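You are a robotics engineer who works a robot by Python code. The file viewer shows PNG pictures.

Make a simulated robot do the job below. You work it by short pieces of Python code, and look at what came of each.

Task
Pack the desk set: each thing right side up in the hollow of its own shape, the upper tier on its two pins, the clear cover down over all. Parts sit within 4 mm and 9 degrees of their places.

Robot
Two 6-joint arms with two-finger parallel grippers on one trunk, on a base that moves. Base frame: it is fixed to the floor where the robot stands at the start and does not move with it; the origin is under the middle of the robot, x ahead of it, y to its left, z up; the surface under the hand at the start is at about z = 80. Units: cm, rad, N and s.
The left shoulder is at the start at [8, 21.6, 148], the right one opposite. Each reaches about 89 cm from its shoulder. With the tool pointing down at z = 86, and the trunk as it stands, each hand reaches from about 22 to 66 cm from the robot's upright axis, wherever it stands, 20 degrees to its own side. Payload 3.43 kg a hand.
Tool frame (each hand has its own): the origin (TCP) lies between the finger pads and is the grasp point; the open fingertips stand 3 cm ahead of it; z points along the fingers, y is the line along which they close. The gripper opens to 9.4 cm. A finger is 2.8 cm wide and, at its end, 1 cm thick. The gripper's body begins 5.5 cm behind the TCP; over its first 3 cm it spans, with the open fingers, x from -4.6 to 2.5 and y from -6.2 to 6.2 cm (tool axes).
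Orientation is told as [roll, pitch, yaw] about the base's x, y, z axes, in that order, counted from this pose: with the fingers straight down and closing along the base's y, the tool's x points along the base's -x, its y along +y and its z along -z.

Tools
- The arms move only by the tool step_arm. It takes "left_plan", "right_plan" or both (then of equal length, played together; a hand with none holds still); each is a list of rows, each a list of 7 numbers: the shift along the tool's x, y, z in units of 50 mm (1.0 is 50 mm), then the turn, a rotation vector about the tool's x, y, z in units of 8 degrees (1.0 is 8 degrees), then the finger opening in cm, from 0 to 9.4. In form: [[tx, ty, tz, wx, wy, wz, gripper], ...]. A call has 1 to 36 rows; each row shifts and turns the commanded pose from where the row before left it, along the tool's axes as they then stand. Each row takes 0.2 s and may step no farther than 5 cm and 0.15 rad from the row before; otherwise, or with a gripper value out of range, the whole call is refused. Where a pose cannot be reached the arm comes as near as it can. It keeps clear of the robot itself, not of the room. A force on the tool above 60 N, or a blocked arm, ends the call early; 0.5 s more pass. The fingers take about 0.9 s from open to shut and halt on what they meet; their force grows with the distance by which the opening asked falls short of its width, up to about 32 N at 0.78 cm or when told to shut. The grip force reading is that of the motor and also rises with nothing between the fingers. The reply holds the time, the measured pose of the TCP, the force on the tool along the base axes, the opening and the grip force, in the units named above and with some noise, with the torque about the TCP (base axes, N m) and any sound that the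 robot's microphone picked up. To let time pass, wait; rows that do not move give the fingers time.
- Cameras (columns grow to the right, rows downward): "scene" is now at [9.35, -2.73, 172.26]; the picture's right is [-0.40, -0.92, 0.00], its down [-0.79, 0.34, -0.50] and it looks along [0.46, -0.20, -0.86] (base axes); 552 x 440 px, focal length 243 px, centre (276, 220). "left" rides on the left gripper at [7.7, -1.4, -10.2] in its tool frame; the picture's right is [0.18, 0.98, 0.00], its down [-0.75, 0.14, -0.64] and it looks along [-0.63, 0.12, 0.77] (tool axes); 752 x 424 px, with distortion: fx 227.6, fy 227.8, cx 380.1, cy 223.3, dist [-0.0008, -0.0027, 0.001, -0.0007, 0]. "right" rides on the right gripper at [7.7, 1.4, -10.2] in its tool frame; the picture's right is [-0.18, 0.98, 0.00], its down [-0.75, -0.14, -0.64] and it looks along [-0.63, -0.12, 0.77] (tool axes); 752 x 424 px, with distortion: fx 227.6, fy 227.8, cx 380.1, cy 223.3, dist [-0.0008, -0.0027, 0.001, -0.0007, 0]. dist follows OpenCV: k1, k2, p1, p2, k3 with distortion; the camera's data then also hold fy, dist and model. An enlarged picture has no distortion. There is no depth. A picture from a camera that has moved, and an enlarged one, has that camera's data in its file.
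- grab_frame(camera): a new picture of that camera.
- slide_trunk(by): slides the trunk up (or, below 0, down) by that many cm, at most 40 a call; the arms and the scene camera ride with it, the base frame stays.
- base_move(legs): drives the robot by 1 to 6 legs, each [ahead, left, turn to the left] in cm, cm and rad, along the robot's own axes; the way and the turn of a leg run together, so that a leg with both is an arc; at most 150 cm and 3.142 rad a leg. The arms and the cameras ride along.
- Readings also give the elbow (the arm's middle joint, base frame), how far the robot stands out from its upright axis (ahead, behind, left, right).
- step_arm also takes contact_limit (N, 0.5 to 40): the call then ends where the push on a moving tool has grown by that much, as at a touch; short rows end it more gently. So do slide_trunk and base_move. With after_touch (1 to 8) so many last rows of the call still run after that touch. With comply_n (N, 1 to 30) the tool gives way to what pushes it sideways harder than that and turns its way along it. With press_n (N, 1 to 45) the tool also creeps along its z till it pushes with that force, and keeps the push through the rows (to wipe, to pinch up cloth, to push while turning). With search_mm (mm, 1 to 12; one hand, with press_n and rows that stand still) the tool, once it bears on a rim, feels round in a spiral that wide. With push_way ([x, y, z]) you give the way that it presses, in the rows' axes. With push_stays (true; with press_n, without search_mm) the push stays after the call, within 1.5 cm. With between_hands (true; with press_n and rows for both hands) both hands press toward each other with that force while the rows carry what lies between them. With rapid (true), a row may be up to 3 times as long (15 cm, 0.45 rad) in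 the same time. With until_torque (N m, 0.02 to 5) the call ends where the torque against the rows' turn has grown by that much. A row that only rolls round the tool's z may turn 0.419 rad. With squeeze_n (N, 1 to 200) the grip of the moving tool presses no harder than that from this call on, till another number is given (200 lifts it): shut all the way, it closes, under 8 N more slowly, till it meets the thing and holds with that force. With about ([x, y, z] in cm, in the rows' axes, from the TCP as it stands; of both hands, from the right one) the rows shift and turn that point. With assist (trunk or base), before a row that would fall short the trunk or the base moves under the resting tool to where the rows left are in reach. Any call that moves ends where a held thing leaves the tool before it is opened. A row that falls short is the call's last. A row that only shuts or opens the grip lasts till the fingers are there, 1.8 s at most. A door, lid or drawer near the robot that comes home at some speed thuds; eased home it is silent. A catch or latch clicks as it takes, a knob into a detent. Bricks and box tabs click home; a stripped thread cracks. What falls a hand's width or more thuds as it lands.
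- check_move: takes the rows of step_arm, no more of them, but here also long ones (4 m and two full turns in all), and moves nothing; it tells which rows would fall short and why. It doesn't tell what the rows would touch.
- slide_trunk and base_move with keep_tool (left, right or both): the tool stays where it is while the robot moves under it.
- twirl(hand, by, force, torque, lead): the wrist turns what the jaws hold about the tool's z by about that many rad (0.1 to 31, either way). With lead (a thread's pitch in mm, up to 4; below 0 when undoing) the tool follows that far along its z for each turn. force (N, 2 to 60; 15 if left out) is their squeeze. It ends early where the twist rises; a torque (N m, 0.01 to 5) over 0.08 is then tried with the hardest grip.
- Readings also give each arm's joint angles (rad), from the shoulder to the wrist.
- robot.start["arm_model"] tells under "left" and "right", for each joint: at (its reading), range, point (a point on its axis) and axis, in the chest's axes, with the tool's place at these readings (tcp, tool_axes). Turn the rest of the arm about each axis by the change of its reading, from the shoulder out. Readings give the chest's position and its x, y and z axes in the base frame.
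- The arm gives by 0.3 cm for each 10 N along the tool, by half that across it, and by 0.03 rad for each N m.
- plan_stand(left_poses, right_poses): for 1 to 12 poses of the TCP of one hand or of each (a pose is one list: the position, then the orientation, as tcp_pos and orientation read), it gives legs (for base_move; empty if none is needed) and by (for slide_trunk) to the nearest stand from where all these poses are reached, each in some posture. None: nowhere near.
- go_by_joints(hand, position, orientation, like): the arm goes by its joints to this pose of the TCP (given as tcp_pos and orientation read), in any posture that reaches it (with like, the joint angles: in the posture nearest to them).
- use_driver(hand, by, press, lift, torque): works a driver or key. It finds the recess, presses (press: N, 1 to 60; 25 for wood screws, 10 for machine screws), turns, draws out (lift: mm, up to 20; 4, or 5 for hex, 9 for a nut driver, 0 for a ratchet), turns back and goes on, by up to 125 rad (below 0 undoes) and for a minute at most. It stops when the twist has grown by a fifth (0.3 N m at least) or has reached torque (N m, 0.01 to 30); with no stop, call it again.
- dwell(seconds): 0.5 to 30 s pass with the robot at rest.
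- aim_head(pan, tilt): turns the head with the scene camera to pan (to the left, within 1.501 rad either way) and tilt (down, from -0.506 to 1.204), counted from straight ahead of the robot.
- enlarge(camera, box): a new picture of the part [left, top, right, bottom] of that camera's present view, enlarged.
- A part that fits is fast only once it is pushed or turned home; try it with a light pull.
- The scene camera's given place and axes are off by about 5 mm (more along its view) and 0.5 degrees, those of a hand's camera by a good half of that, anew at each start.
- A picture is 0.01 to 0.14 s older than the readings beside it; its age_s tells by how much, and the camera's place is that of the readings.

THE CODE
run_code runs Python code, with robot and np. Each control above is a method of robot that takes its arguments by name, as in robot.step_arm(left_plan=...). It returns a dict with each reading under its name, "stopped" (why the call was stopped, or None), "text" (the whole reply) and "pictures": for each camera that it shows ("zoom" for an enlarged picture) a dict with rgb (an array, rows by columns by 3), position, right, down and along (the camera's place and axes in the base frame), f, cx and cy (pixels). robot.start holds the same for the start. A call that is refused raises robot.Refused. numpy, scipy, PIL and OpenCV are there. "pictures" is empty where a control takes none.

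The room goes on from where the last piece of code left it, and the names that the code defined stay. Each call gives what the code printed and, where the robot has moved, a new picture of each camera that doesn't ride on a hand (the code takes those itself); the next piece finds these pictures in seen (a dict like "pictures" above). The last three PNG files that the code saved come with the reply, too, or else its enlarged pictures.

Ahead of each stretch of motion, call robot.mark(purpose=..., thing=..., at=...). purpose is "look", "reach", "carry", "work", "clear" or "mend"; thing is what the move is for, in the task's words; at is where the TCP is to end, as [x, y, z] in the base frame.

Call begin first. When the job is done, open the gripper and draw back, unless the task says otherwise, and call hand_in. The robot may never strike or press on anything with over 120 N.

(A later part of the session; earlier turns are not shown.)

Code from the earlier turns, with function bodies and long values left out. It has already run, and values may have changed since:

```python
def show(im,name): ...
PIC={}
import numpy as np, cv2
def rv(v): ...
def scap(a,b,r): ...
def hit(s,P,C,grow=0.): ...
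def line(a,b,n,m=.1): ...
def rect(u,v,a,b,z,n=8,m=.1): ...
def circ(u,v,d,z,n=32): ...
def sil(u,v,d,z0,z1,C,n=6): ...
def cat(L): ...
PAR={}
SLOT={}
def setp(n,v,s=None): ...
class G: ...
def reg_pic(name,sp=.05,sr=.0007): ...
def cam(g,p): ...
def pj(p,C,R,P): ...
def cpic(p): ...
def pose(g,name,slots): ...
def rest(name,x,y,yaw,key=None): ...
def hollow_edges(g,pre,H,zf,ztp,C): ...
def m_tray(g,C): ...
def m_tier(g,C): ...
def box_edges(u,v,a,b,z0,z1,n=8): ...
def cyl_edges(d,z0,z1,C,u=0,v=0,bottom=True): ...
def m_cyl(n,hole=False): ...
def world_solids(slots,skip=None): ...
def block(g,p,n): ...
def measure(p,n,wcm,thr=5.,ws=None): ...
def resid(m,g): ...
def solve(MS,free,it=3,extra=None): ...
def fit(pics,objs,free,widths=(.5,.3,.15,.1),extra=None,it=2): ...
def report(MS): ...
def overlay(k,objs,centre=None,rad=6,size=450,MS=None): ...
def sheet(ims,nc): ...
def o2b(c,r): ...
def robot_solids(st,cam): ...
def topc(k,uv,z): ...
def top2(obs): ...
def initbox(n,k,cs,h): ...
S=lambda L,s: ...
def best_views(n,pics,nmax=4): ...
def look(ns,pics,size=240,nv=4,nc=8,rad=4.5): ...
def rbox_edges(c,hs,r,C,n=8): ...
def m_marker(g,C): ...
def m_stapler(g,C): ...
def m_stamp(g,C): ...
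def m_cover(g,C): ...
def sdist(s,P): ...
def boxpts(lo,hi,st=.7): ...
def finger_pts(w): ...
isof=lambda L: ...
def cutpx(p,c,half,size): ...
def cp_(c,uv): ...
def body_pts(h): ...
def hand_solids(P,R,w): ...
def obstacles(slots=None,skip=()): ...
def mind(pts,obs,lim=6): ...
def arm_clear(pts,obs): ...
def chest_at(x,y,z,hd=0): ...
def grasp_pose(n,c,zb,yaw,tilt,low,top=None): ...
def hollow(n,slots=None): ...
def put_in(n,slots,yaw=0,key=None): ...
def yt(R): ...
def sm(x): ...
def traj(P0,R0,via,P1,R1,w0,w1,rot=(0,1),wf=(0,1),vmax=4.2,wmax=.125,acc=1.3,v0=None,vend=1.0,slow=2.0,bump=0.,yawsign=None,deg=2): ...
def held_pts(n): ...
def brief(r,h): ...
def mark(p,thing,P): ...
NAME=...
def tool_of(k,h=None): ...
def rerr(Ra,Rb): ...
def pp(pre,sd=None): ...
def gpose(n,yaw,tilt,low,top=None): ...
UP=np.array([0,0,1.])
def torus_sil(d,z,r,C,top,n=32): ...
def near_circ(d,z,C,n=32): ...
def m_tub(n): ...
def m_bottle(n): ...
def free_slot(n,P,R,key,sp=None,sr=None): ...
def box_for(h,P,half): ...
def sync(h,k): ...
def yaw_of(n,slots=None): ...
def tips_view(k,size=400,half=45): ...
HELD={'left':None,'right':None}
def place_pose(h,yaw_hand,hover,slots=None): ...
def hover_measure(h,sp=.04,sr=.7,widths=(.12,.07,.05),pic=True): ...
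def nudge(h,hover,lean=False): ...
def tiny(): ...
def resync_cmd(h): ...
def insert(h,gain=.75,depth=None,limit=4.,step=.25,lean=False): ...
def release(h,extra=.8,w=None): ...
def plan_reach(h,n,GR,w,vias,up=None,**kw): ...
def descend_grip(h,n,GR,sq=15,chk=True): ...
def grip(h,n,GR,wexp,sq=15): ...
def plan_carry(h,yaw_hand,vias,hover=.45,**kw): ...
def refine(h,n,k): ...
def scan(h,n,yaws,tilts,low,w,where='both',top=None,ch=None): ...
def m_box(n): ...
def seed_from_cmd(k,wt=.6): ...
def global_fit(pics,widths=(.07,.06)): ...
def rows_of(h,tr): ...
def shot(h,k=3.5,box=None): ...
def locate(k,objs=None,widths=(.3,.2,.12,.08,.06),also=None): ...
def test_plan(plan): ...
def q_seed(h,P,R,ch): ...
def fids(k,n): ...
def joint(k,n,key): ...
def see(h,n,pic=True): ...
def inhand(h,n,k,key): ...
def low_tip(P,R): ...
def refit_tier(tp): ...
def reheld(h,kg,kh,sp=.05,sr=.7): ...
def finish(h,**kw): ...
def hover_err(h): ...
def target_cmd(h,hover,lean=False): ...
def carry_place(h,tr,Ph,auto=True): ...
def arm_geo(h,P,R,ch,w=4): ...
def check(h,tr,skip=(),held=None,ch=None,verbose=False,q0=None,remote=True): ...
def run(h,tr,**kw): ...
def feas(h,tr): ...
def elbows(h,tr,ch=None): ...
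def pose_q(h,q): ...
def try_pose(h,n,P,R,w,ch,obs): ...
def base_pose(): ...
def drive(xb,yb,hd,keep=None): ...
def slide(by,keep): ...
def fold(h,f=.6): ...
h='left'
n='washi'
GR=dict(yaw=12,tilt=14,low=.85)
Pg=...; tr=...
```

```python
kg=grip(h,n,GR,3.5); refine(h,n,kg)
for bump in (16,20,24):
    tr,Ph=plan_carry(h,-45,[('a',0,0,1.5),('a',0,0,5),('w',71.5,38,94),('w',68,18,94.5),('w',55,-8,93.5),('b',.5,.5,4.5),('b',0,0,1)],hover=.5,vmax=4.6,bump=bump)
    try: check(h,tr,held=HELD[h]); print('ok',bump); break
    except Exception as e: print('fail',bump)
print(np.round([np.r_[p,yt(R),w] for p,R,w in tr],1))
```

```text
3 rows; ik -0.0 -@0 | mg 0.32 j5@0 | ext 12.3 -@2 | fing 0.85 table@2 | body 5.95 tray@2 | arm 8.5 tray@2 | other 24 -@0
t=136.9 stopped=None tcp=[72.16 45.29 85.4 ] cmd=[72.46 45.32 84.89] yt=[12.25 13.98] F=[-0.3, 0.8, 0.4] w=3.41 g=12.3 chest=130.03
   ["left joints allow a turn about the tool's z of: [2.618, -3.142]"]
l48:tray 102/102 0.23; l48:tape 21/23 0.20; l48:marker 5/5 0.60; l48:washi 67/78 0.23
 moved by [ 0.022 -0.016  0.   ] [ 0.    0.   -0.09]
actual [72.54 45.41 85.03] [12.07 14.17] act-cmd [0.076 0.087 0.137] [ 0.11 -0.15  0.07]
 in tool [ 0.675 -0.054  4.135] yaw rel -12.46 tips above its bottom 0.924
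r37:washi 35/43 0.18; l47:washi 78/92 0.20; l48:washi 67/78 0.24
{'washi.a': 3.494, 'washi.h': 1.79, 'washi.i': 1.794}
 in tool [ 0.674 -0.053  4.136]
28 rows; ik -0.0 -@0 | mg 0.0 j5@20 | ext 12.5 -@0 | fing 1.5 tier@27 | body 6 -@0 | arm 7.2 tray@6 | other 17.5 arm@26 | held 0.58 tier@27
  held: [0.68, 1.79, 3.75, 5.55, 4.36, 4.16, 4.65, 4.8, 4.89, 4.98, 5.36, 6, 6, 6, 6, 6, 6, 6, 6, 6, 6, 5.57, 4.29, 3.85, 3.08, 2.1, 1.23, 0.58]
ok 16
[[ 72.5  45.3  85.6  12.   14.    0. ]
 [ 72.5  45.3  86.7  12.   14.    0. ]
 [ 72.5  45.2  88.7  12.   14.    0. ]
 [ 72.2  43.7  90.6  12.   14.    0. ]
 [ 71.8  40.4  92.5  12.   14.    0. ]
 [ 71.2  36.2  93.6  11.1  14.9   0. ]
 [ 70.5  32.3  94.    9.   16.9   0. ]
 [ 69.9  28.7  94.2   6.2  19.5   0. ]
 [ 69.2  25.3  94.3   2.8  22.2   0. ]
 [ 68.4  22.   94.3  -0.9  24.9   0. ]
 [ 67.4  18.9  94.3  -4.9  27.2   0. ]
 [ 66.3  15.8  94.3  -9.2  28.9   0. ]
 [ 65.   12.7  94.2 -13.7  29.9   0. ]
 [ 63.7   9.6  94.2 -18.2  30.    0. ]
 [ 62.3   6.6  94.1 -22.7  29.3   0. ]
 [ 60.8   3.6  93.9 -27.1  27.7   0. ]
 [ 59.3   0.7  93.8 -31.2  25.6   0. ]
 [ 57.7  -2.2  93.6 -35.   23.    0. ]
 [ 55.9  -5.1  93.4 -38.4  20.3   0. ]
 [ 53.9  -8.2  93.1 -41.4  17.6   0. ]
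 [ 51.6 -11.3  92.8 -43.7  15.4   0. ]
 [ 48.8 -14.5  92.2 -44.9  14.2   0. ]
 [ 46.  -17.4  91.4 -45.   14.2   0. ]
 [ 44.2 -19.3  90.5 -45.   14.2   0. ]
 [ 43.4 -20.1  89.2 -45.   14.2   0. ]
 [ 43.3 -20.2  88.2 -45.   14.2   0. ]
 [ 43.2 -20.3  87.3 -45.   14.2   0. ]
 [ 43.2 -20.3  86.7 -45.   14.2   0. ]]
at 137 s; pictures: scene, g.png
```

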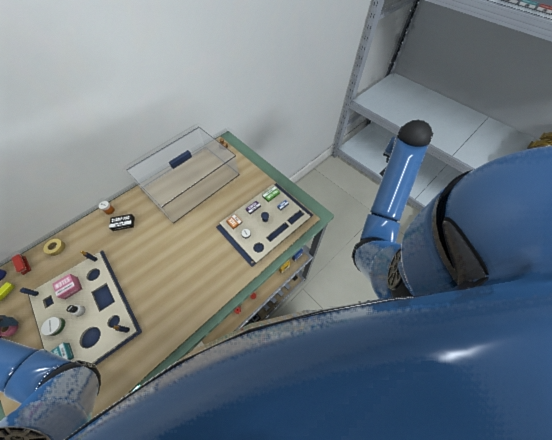

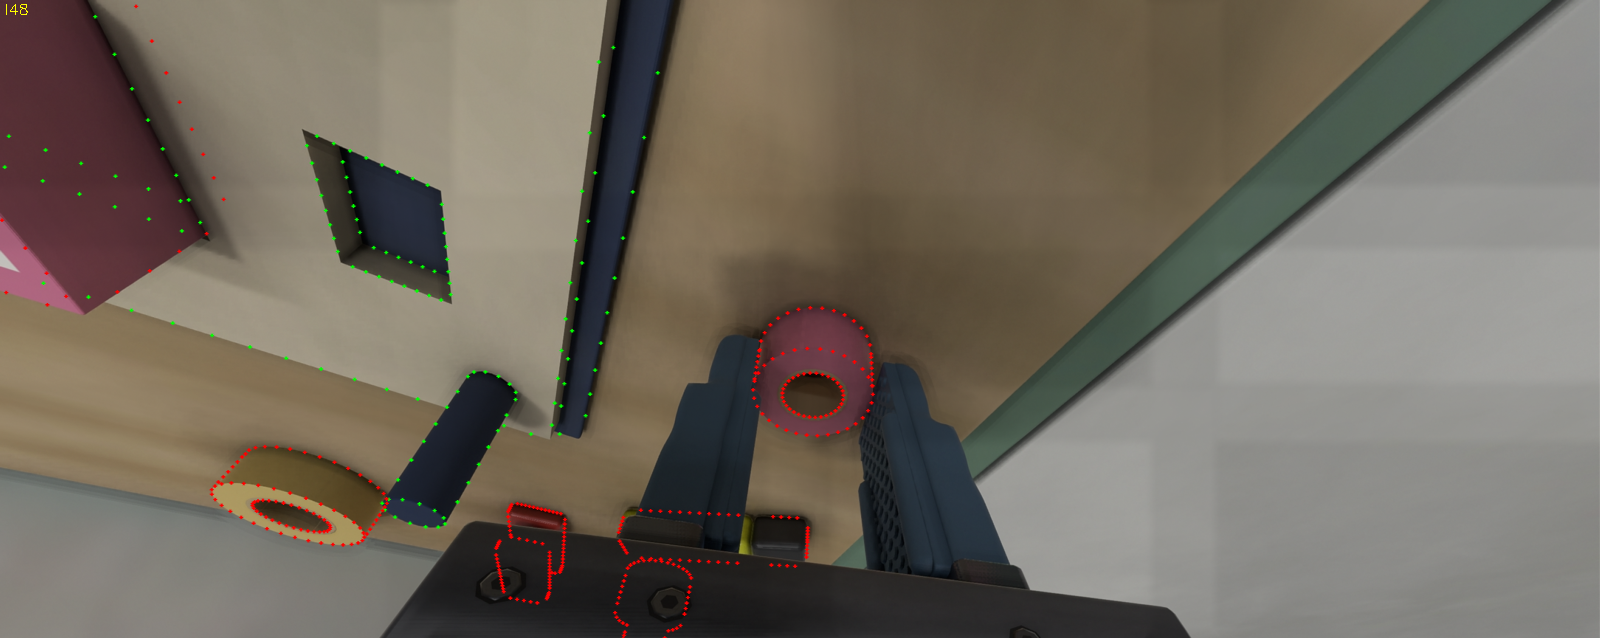

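```python
tr,Ph=plan_carry(h,-45,[('a',0,0,1.5),('a',0,0,5),('w',71.5,38,94),('w',69,18,94.5),('w',57,-7,91.5),('b',.6,.6,2.8),('b',0,0,1)],hover=.5,vmax=4.6,bump=18,rot=(.1,.92))
check(h,tr,held=HELD[h]); ok=carry_place(h,tr,Ph)
```

```text
27 rows; ik -0.0 -@0 | mg 0.07 j5@5 | ext 12.5 -@0 | fing 1.5 tier@26 | body 6 -@0 | arm 7.2 tray@6 | other 17.5 arm@25 | held 0.58 tier@26
  held: [0.7, 1.86, 3.89, 5.55, 4.2, 4.14, 4.65, 4.75, 4.83, 4.13, 4.76, 6, 6, 6, 6, 6, 6, 6, 6, 6, 4.93, 3.19, 2.62, 2.85, 2.12, 1.25, 0.58]
t=142.6 stopped=None tcp=[ 42.89 -20.    86.91] cmd=[ 43.2  -20.3   86.67] yt=[-44.82  14.27] F=[0.4, -0.3, 0.0] w=3.35 g=12.5 chest=130.03
   ["left joints allow a turn about the tool's z of: [3.316, -2.618]"]
l49:tier 145/158 0.18; l49:pad 32/36 0.22
 held resid 0.20 -> l49:washi 71/75 0.18
 slip(tool) [ 0.004 -0.002 -0.008] [-0.02738589  0.12723142  0.00788531]
actual [ 43.15 -20.23  86.69] [-44.91  14.28] act-cmd [-0.048  0.067  0.019] [ 0.15 -0.31  0.09]
 washi bottom - hollow floor [-0.061  0.046  1.27 ] above rim 0.472 yaw err 33.72 lean [-0.24 -0.26]
 tips 0.92 depth 0.75
t=144.4 stopped=stopped in row 5 (left hand): the force on the tool changed by as much as was asked; the commanded pose now lies on the row's line, as far along as the tool got tcp=[ 42.9  -20.08  85.68] cmd=[ 43.25 -20.33  85.45] yt=[-44.82  14.27] F=[-0.4, -0.2, 0.7] w=3.35 g=12.2 chest=130.02
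   ["left joints allow a turn about the tool's z of: [3.316, -2.618]", "stopped in row 5 (left hand): the force on the tool changed by as much as was asked; the commanded pose now lies on the row's line, as far along as the tool got"]
l50:tier 102/116 0.11; l50:pad 12/15 0.07
 held resid 0.28 -> l50:washi 52/58 0.18
 slip(tool) [ 0.005 -0.002 -0.007] [ 0.08916694  0.21930813 -0.0212885 ]
actual [ 43.22 -20.3   85.46] [-44.93  14.34] act-cmd [-0.03   0.036  0.003] [ 0.1  -0.34  0.07]
 washi bottom - hollow floor [-0.002 -0.02   0.042] above rim -0.757 yaw err 33.7 lean [-0.04 -0.29]
IN 0.04186116252252248
at 144 s; pictures: scene, a.png
```

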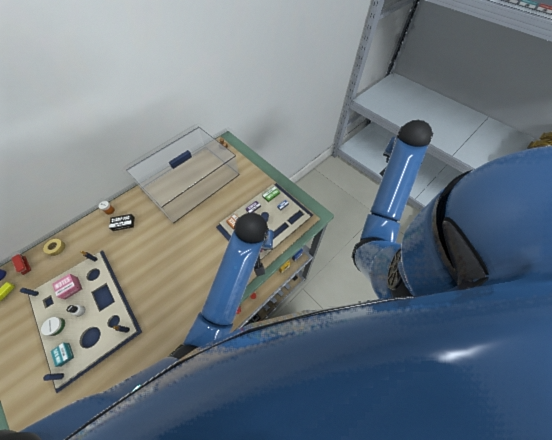

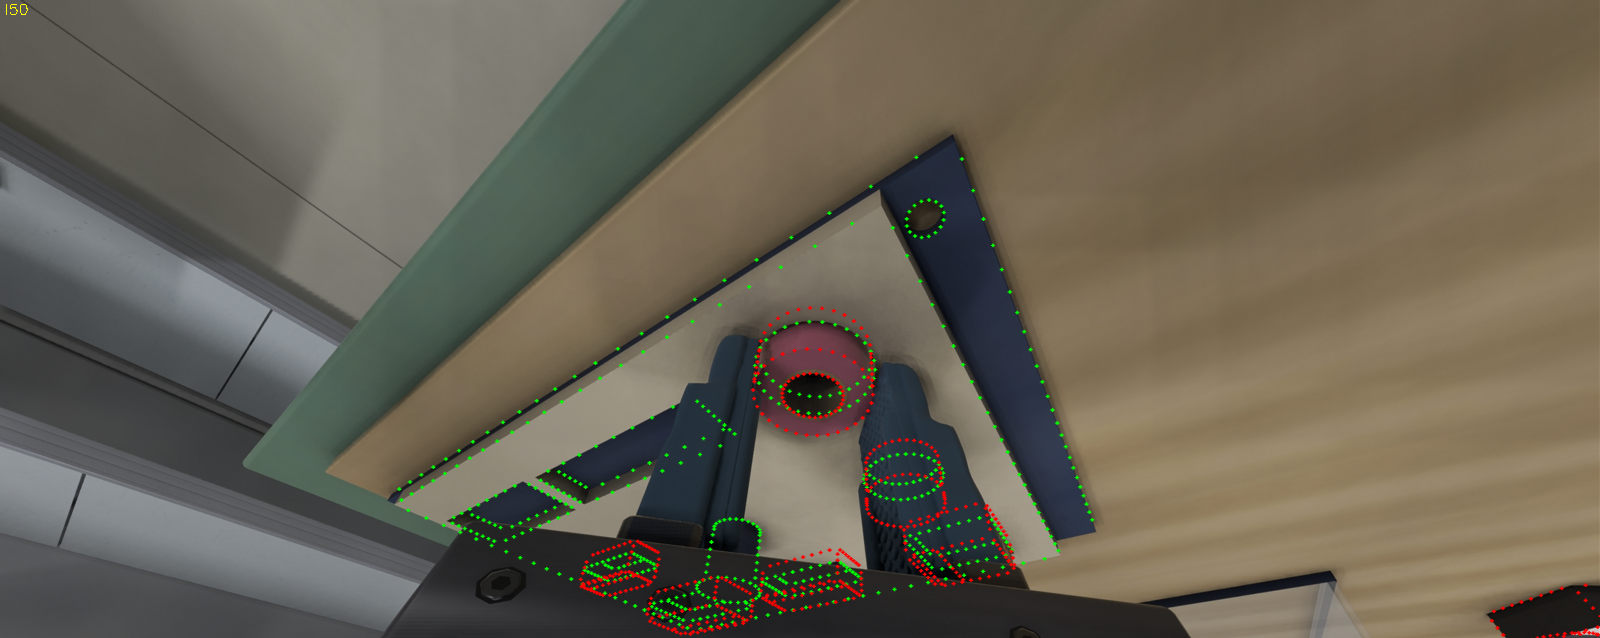

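```python
print(yaw_of('stapler'),yaw_of('marker'))
scan(h,'stapler',[yaw_of('stapler')],[20,23,26,29],1.1,2.3,'pick'); scan(h,'stapler',[-91.1],[20,23,26,29],1.1,2.3,'place')
tiny()
```

```text
-1.1519287787354069 -68.62366647683233
pick  -1.1519287787354069 20 OK  ext 66.3 mg 0.68(j3) chest 1.57 q1 0.84 fing (1.68, 'ink') body (2.88, 'tray') arm (7.8, 'wall')
pick  -1.1519287787354069 23 OK  ext 65.5 mg 0.77(j3) chest 1.59 q1 0.79 fing (1.75, 'ink') body (2.25, 'tray') arm (8.9, 'wall')
pick  -1.1519287787354069 26 OK  ext 64.7 mg 0.82(j5) chest 1.60 q1 0.74 fing (1.79, 'ink') body (1.59, 'tray') arm (9.9, 'wall')
pick  -1.1519287787354069 29 OK  ext 64.1 mg 0.85(j5) chest 1.61 q1 0.70 fing (1.82, 'ink') body (0.91, 'tray') arm (10.4, 'tray')
place -91.1 20 OK  ext 59.4 mg 0.53(j5) chest 0.14 q1 0.55 fing (2.37, 'eraser') body (5.53, 'tier') arm (14.4, 'table')
place -91.1 23 OK  ext 58.7 mg 0.56(j5) chest 0.16 q1 0.52 fing (2.35, 'eraser') body (5.21, 'tier') arm (13.7, 'table')
place -91.1 26 OK  ext 58.0 mg 0.60(j5) chest 0.17 q1 0.49 fing (2.34, 'eraser') body (4.89, 'tier') arm (13.1, 'table')
place -91.1 29 OK  ext 57.4 mg 0.65(j5) chest 0.18 q1 0.46 fing (2.32, 'eraser') body (4.56, 'tier') arm (12.5, 'table')
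at 144 s; pictures: t.png
```

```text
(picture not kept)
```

```python
release('left',.7)
n='stapler'; GR=dict(yaw=-1.15,tilt=22,low=1.1)
done=False
for bump in (6,10,14,18):
    tr,Pg=plan_reach(h,n,GR,2.4+1.0,[('a',0,0,1.5),('a',.6,.3,4.5),('w',58,-6,92),('w',74,18,95),('w',87,34,94),('b',0,0,2.2)],rot=(.08,.85),vmax=4.6,wmax=.14,bump=bump)
    try: q=check(h,tr); print('ok',bump); done=True; break
    except Exception as e: print('fail',bump)
print(np.round([np.r_[p,yt(R),w] for p,R,w in tr],1))
```

```text
t=145.5 stopped=None tcp=[ 42.91 -20.12  85.68] cmd=[ 43.25 -20.33  85.45] yt=[-44.82  14.27] F=[-0.5, 0.4, -0.1] w=4.35 g=0.0 chest=130.03
   ["left joints allow a turn about the tool's z of: [3.316, -2.618]"]
24 rows; ik -0.0 -@0 | mg 0.07 j5@4 | ext 3.4 -@23 | fing 0.45 washi@0 | body 4.56 wall@23 | arm 6.2 tray@15 | other 17.5 arm@0
ok 6
[[ 43.3 -20.3  86.2 -45.   14.2   4. ]
 [ 43.5 -20.2  88.1 -45.   14.2   4. ]
 [ 44.2 -19.6  89.2 -45.   14.2   4. ]
 [ 46.  -17.9  90.  -45.   14.2   4. ]
 [ 48.7 -15.2  90.6 -44.4  14.6   4. ]
 [ 51.8 -12.1  91.1 -42.7  15.7   4. ]
 [ 54.6  -9.1  91.5 -40.1  17.2   4. ]
 [ 57.2  -6.   92.  -37.   19.    4. ]
 [ 59.6  -2.9  92.4 -33.5  20.8   3.9]
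 [ 61.9   0.1  92.8 -29.7  22.3   3.9]
 [ 64.1   3.3  93.2 -25.7  23.5   3.8]
 [ 66.3   6.4  93.6 -21.6  24.3   3.7]
 [ 68.5   9.6  93.9 -17.6  24.7   3.6]
 [ 70.7  12.9  94.2 -13.6  24.6   3.6]
 [ 73.   16.1  94.5  -9.9  24.1   3.5]
 [ 75.4  19.4  94.6  -6.7  23.5   3.4]
 [ 78.   22.8  94.6  -3.9  22.8   3.4]
 [ 80.7  26.2  94.5  -2.   22.2   3.4]
 [ 83.5  29.7  94.1  -1.2  22.    3.4]
 [ 86.2  33.   93.4  -1.1  22.    3.4]
 [ 88.1  35.2  92.2  -1.1  22.    3.4]
 [ 89.2  36.4  90.2  -1.1  22.    3.4]
 [ 89.6  36.8  88.5  -1.1  22.    3.4]
 [ 89.7  36.9  87.7  -1.2  22.    3.4]]
at 145 s; pictures: scene
```

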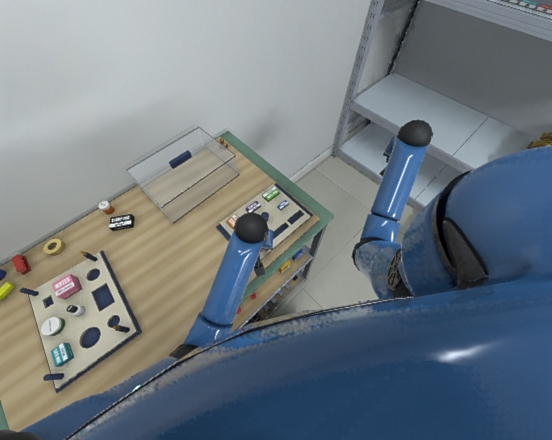

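```python
mark('reach',NAME[n],Pg); run(h,tr); kk=see(h,n,True)
```

```text
t=150.7 stopped=None tcp=[89.21 36.81 88.14] cmd=[89.66 36.85 87.72] yt=[-1.28 22.12] F=[0.1, -0.5, -0.7] w=3.45 g=0.1 chest=130.03
   ["left joints allow a turn about the tool's z of: [2.618, -3.316]"]
l51:tape 89/91 0.33; l51:ink 38/41 0.68; l51:marker 50/50 1.27; l51:stapler 80/81 0.58
 stapler vs before [0.039 0.003 0.   ] [0.   0.   0.31]
actual [89.65 36.9  87.91] [-1.28 22.1 ] act-cmd [-0.012  0.049  0.183] [-0.   -0.1  -0.13]
at 151 s; pictures: scene, a.png
```

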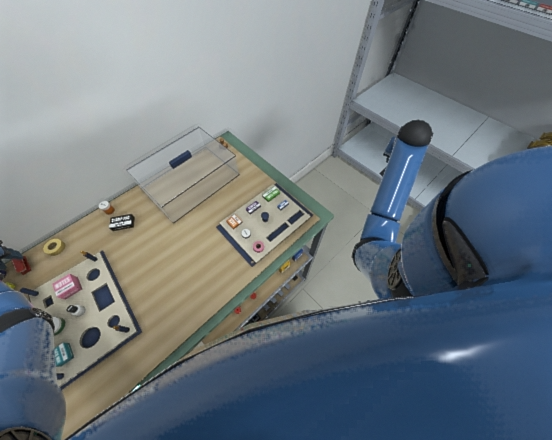

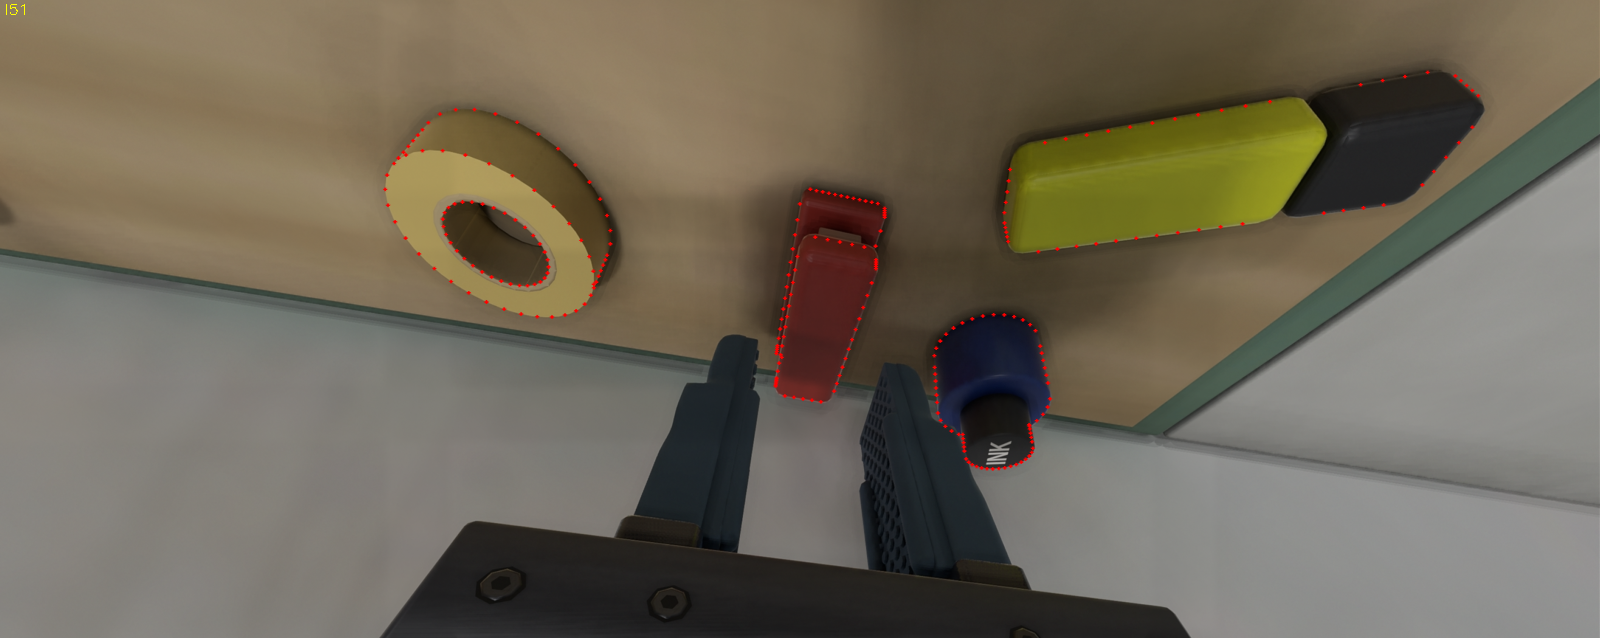

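```python
objs=['stapler','marker','ink','tape']
ks_=[x for x in PIC if any(PIC[x]['slots'].get(m) is not None and PIC[x]['slots'][m][0]=='rest' for m in objs)]
old={a:float(v) for a,v in PAR.items() if a.split('.')[0].split('@')[0] in objs}
MS,sd=fit(ks_,objs,lambda x:x.split('.')[0].split('@')[0] in objs or x.startswith(f'pic.{kk}.'),(.15,.1,.08,.06)); report([m for m in MS if m['n'] in objs][-24:])
print({a:(round(old[a],2),round(float(PAR[a]),2)) for a in old})
sync(h,kk)
show(np.vstack([overlay(kk,objs,pose(G(),m,SLOT)[0]+UP,rad=5.5,size=700) for m in ('stapler','marker')]),'a.png')
```

```text
Traceback (most recent call last):
  File "code99", line 5, in <module>
    MS,sd=fit(ks_,objs,lambda x:x.split('.')[0].split('@')[0] in objs or x.startswith(f'pic.{kk}.'),(.15,.1,.08,.06)); report([m for m in MS if m['n'] in objs][-24:])
          ~~~^^^^^^^^^^^^^^^^^^^^^^^^^^^^^^^^^^^^^^^^^^^^^^^^^^^^^^^^^^^^^^^^^^^^^^^^^^^^^^^^^^^^^^^^^^^^^^^^^^^^^^^^
IndexError: index 179 is out of bounds for axis 0 with size 176
at 151 s; pictures: none, as the robot has not moved
```

```python
print({a:(round(old[a],2),round(float(PAR[a]),2)) for a in old})
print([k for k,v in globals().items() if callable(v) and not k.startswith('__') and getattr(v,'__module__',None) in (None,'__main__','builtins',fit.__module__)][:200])
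```

```text
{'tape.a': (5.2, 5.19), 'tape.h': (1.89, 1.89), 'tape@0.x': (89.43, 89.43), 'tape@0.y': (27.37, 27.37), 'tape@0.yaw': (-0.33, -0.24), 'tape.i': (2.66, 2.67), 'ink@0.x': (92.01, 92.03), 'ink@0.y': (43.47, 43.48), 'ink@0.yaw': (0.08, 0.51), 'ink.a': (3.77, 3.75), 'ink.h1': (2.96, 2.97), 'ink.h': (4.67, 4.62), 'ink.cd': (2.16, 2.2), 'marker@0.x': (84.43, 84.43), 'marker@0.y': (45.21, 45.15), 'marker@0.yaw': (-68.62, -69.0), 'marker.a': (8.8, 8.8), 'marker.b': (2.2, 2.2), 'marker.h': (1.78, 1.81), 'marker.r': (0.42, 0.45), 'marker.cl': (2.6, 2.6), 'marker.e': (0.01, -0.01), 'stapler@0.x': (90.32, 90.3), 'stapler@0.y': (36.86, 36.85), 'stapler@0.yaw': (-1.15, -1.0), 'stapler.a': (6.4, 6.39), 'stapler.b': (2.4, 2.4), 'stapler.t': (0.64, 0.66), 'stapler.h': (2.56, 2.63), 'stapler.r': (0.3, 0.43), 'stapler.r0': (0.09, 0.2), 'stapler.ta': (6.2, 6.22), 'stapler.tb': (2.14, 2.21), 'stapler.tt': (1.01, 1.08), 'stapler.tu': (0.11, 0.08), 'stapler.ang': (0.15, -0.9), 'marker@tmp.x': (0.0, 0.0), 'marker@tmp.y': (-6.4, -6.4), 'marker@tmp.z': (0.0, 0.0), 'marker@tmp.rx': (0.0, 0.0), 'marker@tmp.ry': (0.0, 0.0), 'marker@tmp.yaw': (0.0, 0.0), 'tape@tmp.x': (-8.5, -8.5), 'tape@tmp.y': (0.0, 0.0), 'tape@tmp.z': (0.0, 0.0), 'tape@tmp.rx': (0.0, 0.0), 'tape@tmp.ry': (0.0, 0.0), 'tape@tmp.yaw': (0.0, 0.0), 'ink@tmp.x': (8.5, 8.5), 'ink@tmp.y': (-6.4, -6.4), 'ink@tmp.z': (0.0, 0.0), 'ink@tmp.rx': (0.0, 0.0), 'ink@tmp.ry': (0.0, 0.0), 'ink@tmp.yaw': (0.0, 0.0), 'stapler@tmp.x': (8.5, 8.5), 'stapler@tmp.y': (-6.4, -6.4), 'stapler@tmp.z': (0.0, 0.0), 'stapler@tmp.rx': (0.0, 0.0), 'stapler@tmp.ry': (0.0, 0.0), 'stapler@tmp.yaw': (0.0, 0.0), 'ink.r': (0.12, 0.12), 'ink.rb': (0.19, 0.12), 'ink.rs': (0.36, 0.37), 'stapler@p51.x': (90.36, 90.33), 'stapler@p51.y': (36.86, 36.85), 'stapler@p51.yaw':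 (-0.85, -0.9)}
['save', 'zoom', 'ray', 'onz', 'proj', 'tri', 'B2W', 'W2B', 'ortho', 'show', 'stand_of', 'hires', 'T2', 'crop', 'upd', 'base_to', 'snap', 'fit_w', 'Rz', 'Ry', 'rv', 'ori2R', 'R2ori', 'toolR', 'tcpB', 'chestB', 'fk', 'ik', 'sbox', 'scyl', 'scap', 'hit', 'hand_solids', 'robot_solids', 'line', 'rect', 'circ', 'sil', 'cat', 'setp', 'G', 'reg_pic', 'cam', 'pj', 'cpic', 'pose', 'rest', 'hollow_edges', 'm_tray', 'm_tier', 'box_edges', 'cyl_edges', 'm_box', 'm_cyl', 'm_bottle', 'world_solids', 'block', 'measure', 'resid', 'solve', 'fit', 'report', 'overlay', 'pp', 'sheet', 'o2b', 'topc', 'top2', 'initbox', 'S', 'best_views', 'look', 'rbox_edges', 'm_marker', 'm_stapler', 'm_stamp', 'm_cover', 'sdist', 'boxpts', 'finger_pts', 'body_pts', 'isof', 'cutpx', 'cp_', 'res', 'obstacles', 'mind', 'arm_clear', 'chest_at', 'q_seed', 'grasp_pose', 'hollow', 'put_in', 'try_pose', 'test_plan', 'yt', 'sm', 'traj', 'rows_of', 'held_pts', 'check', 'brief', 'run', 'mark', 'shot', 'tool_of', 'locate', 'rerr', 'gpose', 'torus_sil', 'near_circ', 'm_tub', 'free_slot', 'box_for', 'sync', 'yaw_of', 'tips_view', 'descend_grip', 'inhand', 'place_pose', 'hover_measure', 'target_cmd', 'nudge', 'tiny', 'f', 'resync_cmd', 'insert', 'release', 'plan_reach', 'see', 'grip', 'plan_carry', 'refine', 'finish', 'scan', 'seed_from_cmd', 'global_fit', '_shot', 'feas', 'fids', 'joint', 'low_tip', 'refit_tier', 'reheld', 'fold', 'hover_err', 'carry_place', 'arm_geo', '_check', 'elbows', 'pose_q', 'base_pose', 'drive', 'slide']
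at 151 s; pictures: none, as the robot has not moved
```

```python
for m_ in objs:
    ks_=[x for x in PIC if PIC[x]['slots'].get(m_) is not None and PIC[x]['slots'][m_][0]=='rest']
    try:
        MS,sd=fit(ks_,[m_],lambda x:x.split('.')[0].split('@')[0]==m_ and 'tmp' not in x,(.1,.07,.06)); report(MS[-5:])
    except Exception as e: print(m_,'ERR',e)
print({a:round(float(PAR[a]),2) for a in old if 'tmp' not in a})
locate(kk,objs); sync(h,kk)
show(np.hstack([overlay(kk,objs,pose(G(),m,SLOT)[0]+UP,rad=5.5,size=750) for m in ('stapler','marker')]),'a.png')
```

```text
r31:stapler 23/24 0.09; l43:stapler 31/31 0.32; l44:stapler 19/19 0.20; l47:stapler 12/12 0.66; l51:stapler 73/73 0.55
l16:marker 8/8 0.41; r36:marker 7/7 0.34; l47:marker 15/15 0.39; l48:marker 4/4 0.23; l51:marker 50/50 0.55
s0:ink 60/60 0.14; s1:ink 17/17 0.08; s3:ink 64/64 0.10; l51:ink 38/41 0.36
l43:tape 89/92 0.15; l44:tape 76/78 0.15; l47:tape 42/45 0.25; l48:tape 22/23 0.34; l51:tape 89/91 0.21
{'tape.a': 5.19, 'tape.h': 1.89, 'tape@0.x': 89.43, 'tape@0.y': 27.37, 'tape@0.yaw': -0.15, 'tape.i': 2.67, 'ink@0.x': 92.03, 'ink@0.y': 43.48, 'ink@0.yaw': 0.85, 'ink.a': 3.76, 'ink.h1': 2.96, 'ink.h': 4.62, 'ink.cd': 2.2, 'marker@0.x': 84.43, 'marker@0.y': 45.15, 'marker@0.yaw': -68.99, 'marker.a': 8.8, 'marker.b': 2.2, 'marker.h': 1.81, 'marker.r': 0.45, 'marker.cl': 2.6, 'marker.e': -0.01, 'stapler@0.x': 90.31, 'stapler@0.y': 36.86, 'stapler@0.yaw': -1.3, 'stapler.a': 6.4, 'stapler.b': 2.4, 'stapler.t': 0.7, 'stapler.h': 2.62, 'stapler.r': 0.44, 'stapler.r0': 0.25, 'stapler.ta': 6.18, 'stapler.tb': 2.23, 'stapler.tt': 1.08, 'stapler.tu': 0.09, 'stapler.ang': -1.45, 'ink.r': 0.12, 'ink.rb': 0.13, 'ink.rs': 0.37, 'stapler@p51.x': 90.31, 'stapler@p51.y': 36.85, 'stapler@p51.yaw': -1.2}
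l51:stapler 73/73 0.48; l51:marker 50/50 0.56; l51:ink 38/41 0.38; l51:tape 89/91 0.21
actual [89.67 36.89 87.89] [-1.29 22.12] act-cmd [0.009 0.034 0.163] [ 0.01 -0.12 -0.14]
at 151 s; pictures: a.png
```

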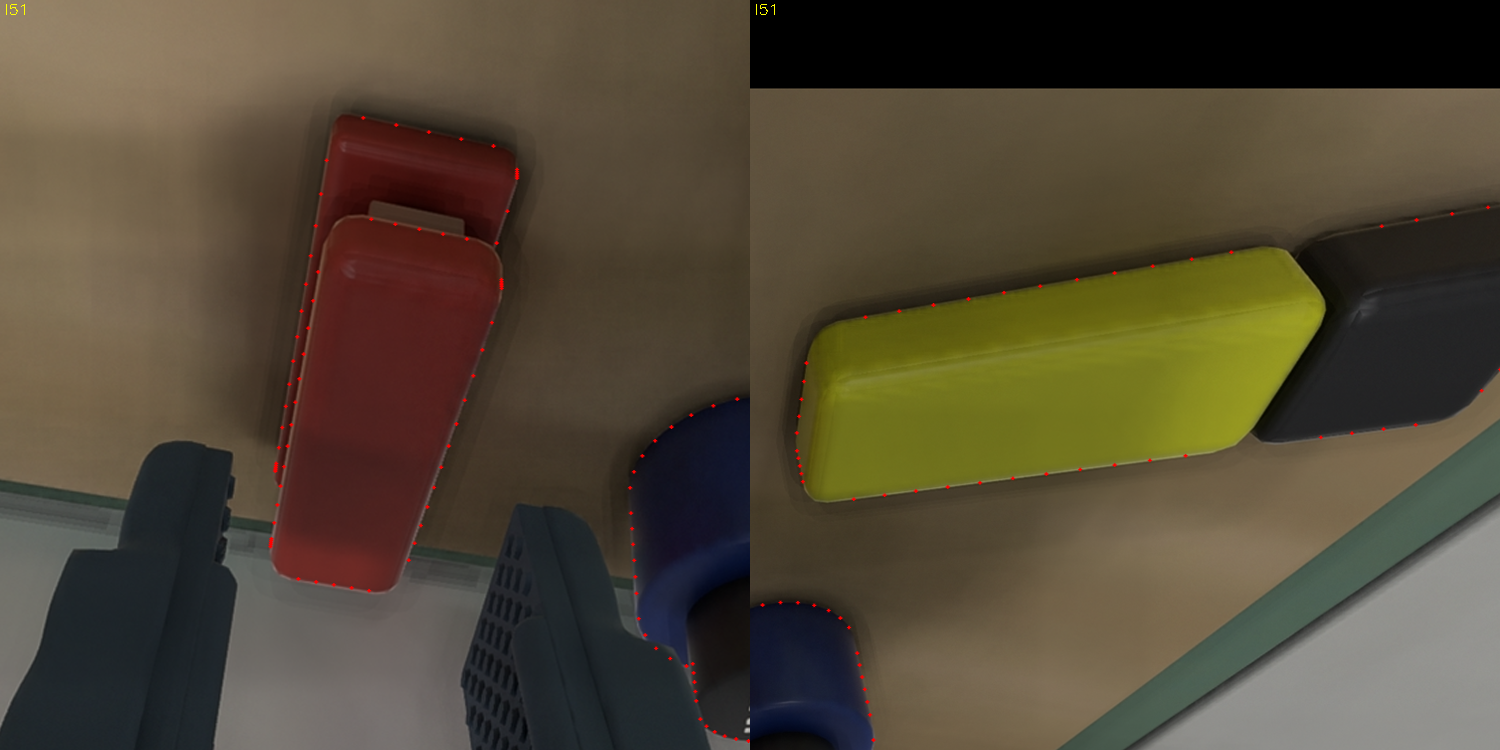

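```python
GR=dict(yaw=yaw_of('stapler'),tilt=22,low=1.0)
kg=grip(h,n,GR,2.2)
for bump in (4,8,12,16):
    tr,Ph=plan_carry(h,-91.1,[('a',0,0,1.5),('a',-.3,-.2,5),('w',85,32,95),('w',73,14,95.5),('w',56,-14,93),('b',1.5,2.5,4),('b',0,0,1)],hover=.5,vmax=4.6,bump=bump,rot=(.1,.9))
    try: check(h,tr,held=HELD[h]); print('ok',bump); break
    except Exception as e: print('fail',bump)
print(np.round([np.r_[p,yt(R),w] for p,R,w in tr],1))
```

```text
4 rows; ik -0.0 -@0 | mg 0.72 j5@0 | ext 2.4 -@3 | fing 1.0 table@3 | body 2.36 tray@3 | arm 8.5 wall@0 | other 24 -@0
t=153.0 stopped=None tcp=[89.38 36.64 85.46] cmd=[89.62 36.83 85.  ] yt=[-1.3  21.94] F=[-0.2, 0.3, -0.1] w=2.1 g=15.4 chest=130.02
   ["left joints allow a turn about the tool's z of: [2.618, -3.316]"]
l52:tape 89/91 0.21; l52:ink 39/40 0.54; l52:marker 50/50 0.35; l52:stapler 40/40 0.69
 moved by [0.092 0.022 0.   ] [0.   0.   2.39]
actual [89.73 36.78 85.09] [-1.33 22.1 ] act-cmd [ 0.108 -0.046  0.085] [ 0.05 -0.1  -0.14]
 in tool [0.969 0.099 4.17 ] yaw rel 2.53 tips above its bottom 0.922
32 rows; ik -0.0 -@0 | mg 0.14 j5@15 | ext 2.6 -@0 | fing 1.47 tier@31 | body 2.99 tray@0 | arm 6.1 tray@7 | other 14.63 arm@30 | held 0.55 tier@31
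  held: [0.69, 1.83, 3.15, 4.47, 6, 6, 6, 3.2, 2.25, 2.4, 4.51, 6, 6, 6, 6, 4.87, 4.16, 5.38, 6, 6, 6, 5.92, 5.5, 4.73, 2.75, 2.27, 1.77, 3.26, 2.79, 1.97, 1.2, 0.55]
ok 4
[[ 89.6  36.8  85.7  -1.2  22.    0. ]
 [ 89.6  36.8  86.8  -1.2  22.    0. ]
 [ 89.3  36.6  89.   -1.2  22.    0. ]
 [ 88.   35.2  91.4  -1.2  22.    0. ]
 [ 85.9  32.8  93.6  -1.3  22.    0. ]
 [ 83.4  29.4  94.6  -2.8  22.2   0. ]
 [ 81.1  26.1  95.1  -5.6  22.7   0. ]
 [ 78.9  22.9  95.3  -9.3  23.2   0. ]
 [ 77.   19.9  95.3 -13.5  23.7   0. ]
 [ 75.1  17.1  95.3 -18.1  24.3   0. ]
 [ 73.4  14.4  95.2 -23.   24.8   0. ]
 [ 71.7  11.7  95.1 -28.1  25.3   0. ]
 [ 70.1   9.2  94.9 -33.2  25.6   0. ]
 [ 68.6   6.6  94.8 -38.5  25.9   0. ]
 [ 67.    4.1  94.6 -43.8  26.    0. ]
 [ 65.5   1.7  94.4 -49.2  26.    0. ]
 [ 64.   -0.8  94.2 -54.5  26.    0. ]
 [ 62.5  -3.4  93.9 -59.8  25.7   0. ]
 [ 60.9  -5.9  93.7 -65.   25.4   0. ]
 [ 59.3  -8.6  93.5 -70.1  25.    0. ]
 [ 57.7 -11.3  93.2 -75.   24.5   0. ]
 [ 56.  -14.2  92.9 -79.8  24.    0. ]
 [ 54.3 -17.2  92.6 -84.1  23.4   0. ]
 [ 52.4 -20.4  92.3 -88.   22.9   0. ]
 [ 50.4 -23.8  91.9 -91.2  22.5   0. ]
 [ 48.3 -27.6  91.5 -93.2  22.2   0. ]
 [ 46.2 -31.4  90.8 -93.6  22.1   0. ]
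 [ 44.6 -34.2  90.  -93.6  22.1   0. ]
 [ 43.6 -35.8  89.  -93.6  22.1   0. ]
 [ 43.3 -36.4  88.2 -93.6  22.1   0. ]
 [ 43.1 -36.7  87.4 -93.6  22.1   0. ]
 [ 43.  -36.9  86.7 -93.6  22.1   0. ]]
at 153 s; pictures: scene, g.png
```

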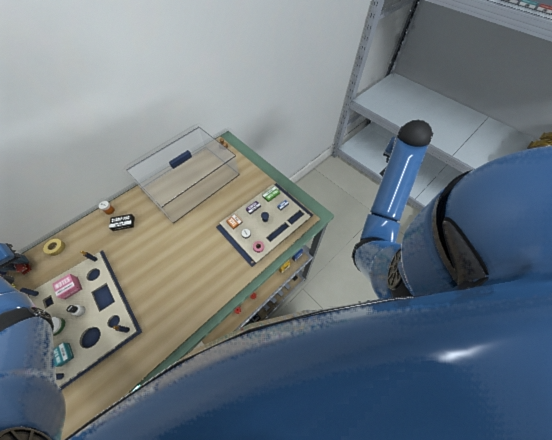

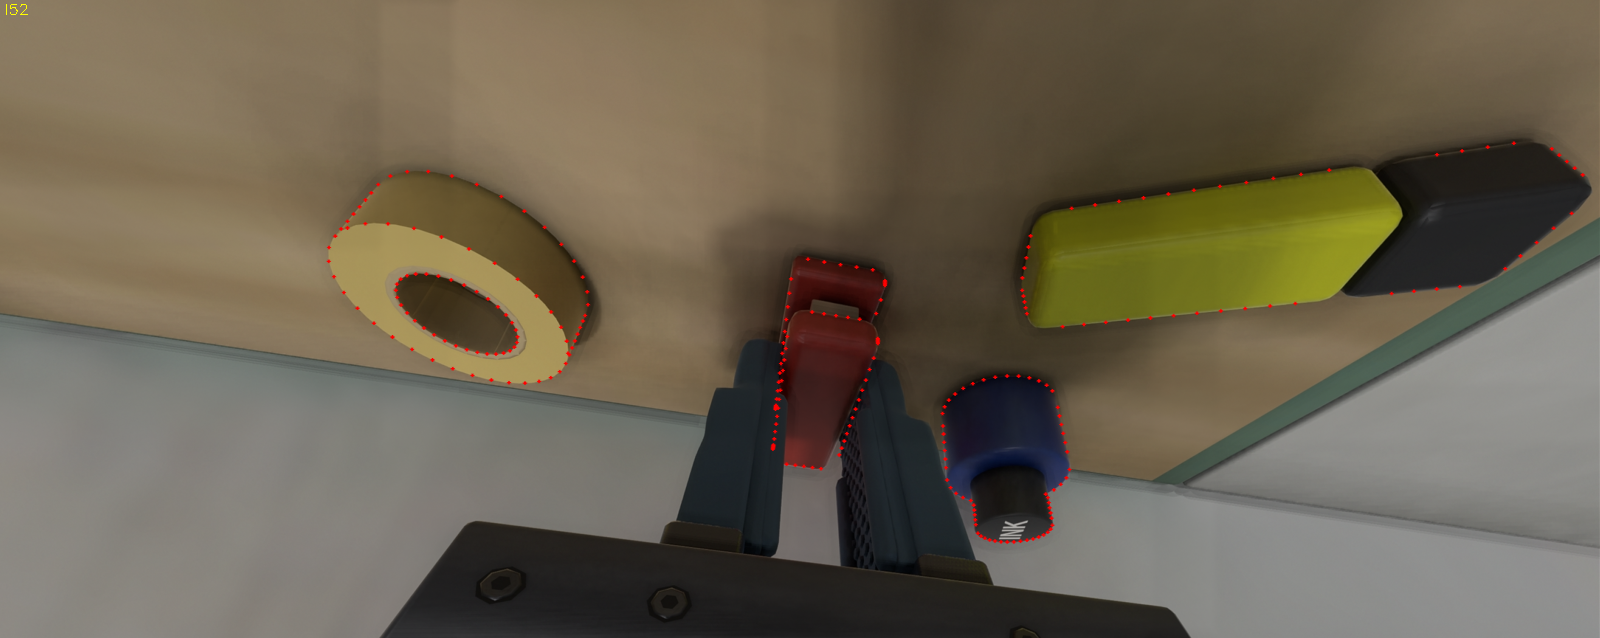

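```python
key=SLOT[n][1]; print(SLOT[n],{a:round(float(v),3) for a,v in PAR.items() if a.startswith(key+'.')})
k2=shot(h,6,[315,130,470,300]); print(PIC[k2].keys())
for a in PAR:
    if a.startswith(f'pic.{kg}.'): PAR[a.replace(f'pic.{kg}.',f'pic.{k2}.')]=PAR[a]
c=pose(G(),n,SLOT)[0]+UP
A=overlay(k2,[n],c,rad=4,size=800)
sv={a:PAR[a] for a in PAR if a.startswith(key+'.')}
Pt,Rt=tool_of(kg)
PAR[key+'.yaw']=yt(Rt)[0]; 
d=(pose(G(),n,SLOT)[0]-Pt)@Rt[:,1]; PAR[key+'.x']-=d*Rt[0,1]; PAR[key+'.y']-=d*Rt[1,1]
B_=overlay(k2,[n],c,rad=4,size=800)
show(np.hstack([A,B_]),'a.png'); print({a:round(float(v),3) for a,v in PAR.items() if a.startswith(key+'.')})
```

```text
('rest', 'stapler@g53') {'stapler@g53.x': 90.403, 'stapler@g53.y': 36.872, 'stapler@g53.yaw': 1.196}
dict_keys(['rgb', 'position', 'right', 'down', 'along', 'f', 'cx', 'cy', 'cam', 'tcp', 'q', 'width', 'chest', 'st', 'name', 'R0', 'C0', 'slots', 'img', 'rob', 'cmd'])
{'stapler@g53.x': 90.401, 'stapler@g53.y': 36.773, 'stapler@g53.yaw': -1.335}
at 153 s; pictures: a.png
```

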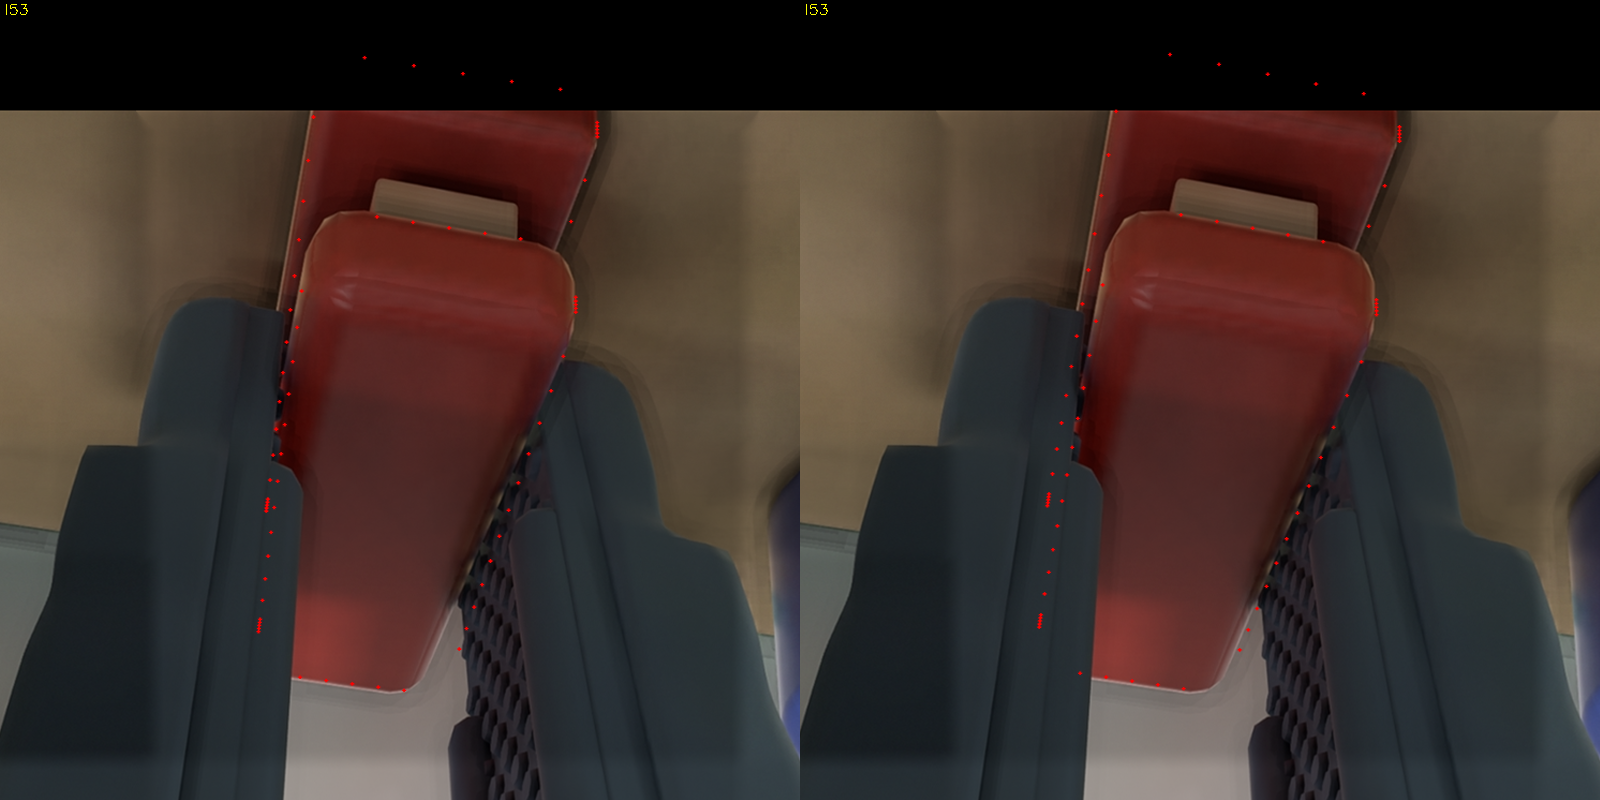

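```python
p0=pose(G(),n,PIC[kk]['slots'])[0]; print('before grip',p0, 'now',pose(G(),n,SLOT)[0])
PAR[key+'.x']=(PAR[key+'.x']+p0[0])/2
d=(pose(G(),n,SLOT)[0]-Pt)@Rt[:,1]+.02; PAR[key+'.x']-=d*Rt[0,1]; PAR[key+'.y']-=d*Rt[1,1]
P1,R1=pose(G(),n,SLOT); HELD[h]=(n,(P1-Pt)@Rt,Rt.T@R1)+HELD[h][3:]; print(' in tool',np.round(HELD[h][1],3))
tr,Ph=plan_carry(h,-91.1,[('a',0,0,1.5),('a',-.3,-.2,5),('w',85,32,95.5),('w',72,14,96),('w',56,-14,93.5),('b',1.5,2.5,4.3),('b',0,0,1)],hover=.5,vmax=4.6,bump=4,rot=(.1,.9))
check(h,tr,held=HELD[h]); mark('carry',NAME[n],Ph-UP*1.3); r=run(h,tr+[tr[-1]]); k=hover_measure(h,sp=.012,sr=.15); print(hover_err(h))
```

```text
before grip [90.31126323 36.85044245 80.85722229] now [90.40103173 36.772851   80.85722229]
 in tool [ 1.011 -0.02   4.153]
32 rows; ik -0.0 -@0 | mg 0.13 j5@12 | ext 2.6 -@0 | fing 1.47 tier@31 | body 2.98 tray@0 | arm 6.1 tray@7 | other 14.6 arm@31 | held 0.55 tier@31
  held: [0.69, 1.81, 3.2, 4.46, 6, 6, 6, 3.84, 2.77, 2.83, 4.62, 6, 6, 6, 6, 5.39, 4.65, 5.85, 6, 6, 6, 6, 5.92, 4.96, 3.11, 2.58, 2.06, 3.49, 2.81, 1.98, 1.2, 0.55]
t=159.9 stopped=None tcp=[ 43.16 -36.66  86.97] cmd=[ 43.11 -36.91  86.74] yt=[-91.19  22.06] F=[-0.3, 0.9, -0.1] w=2.1 g=15.4 chest=130.03
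   ["left joints allow a turn about the tool's z of: [2.618, -3.316]"]
l54:tier 98/107 0.26
 held resid 2.08 -> l54:stapler 38/38 0.96
 slip(tool) [-0.006 -0.016 -0.001] [-0.05729293  0.03076431 -0.06301649]
actual [ 43.15 -36.92  86.74] [-91.21  22.11] act-cmd [ 0.039 -0.015 -0.01 ] [-0.02 -0.05 -0.12]
 stapler bottom - hollow floor [-0.018 -0.003  1.258] above rim 0.459 yaw err -0.04 lean [-0.08 -0.02]
(np.float64(0.017989856937728577), np.float64(0.04088973929918893), np.float64(0.08384530273032953), np.float64(0.45907726034257346))
at 160 s; pictures: scene, a.png
```

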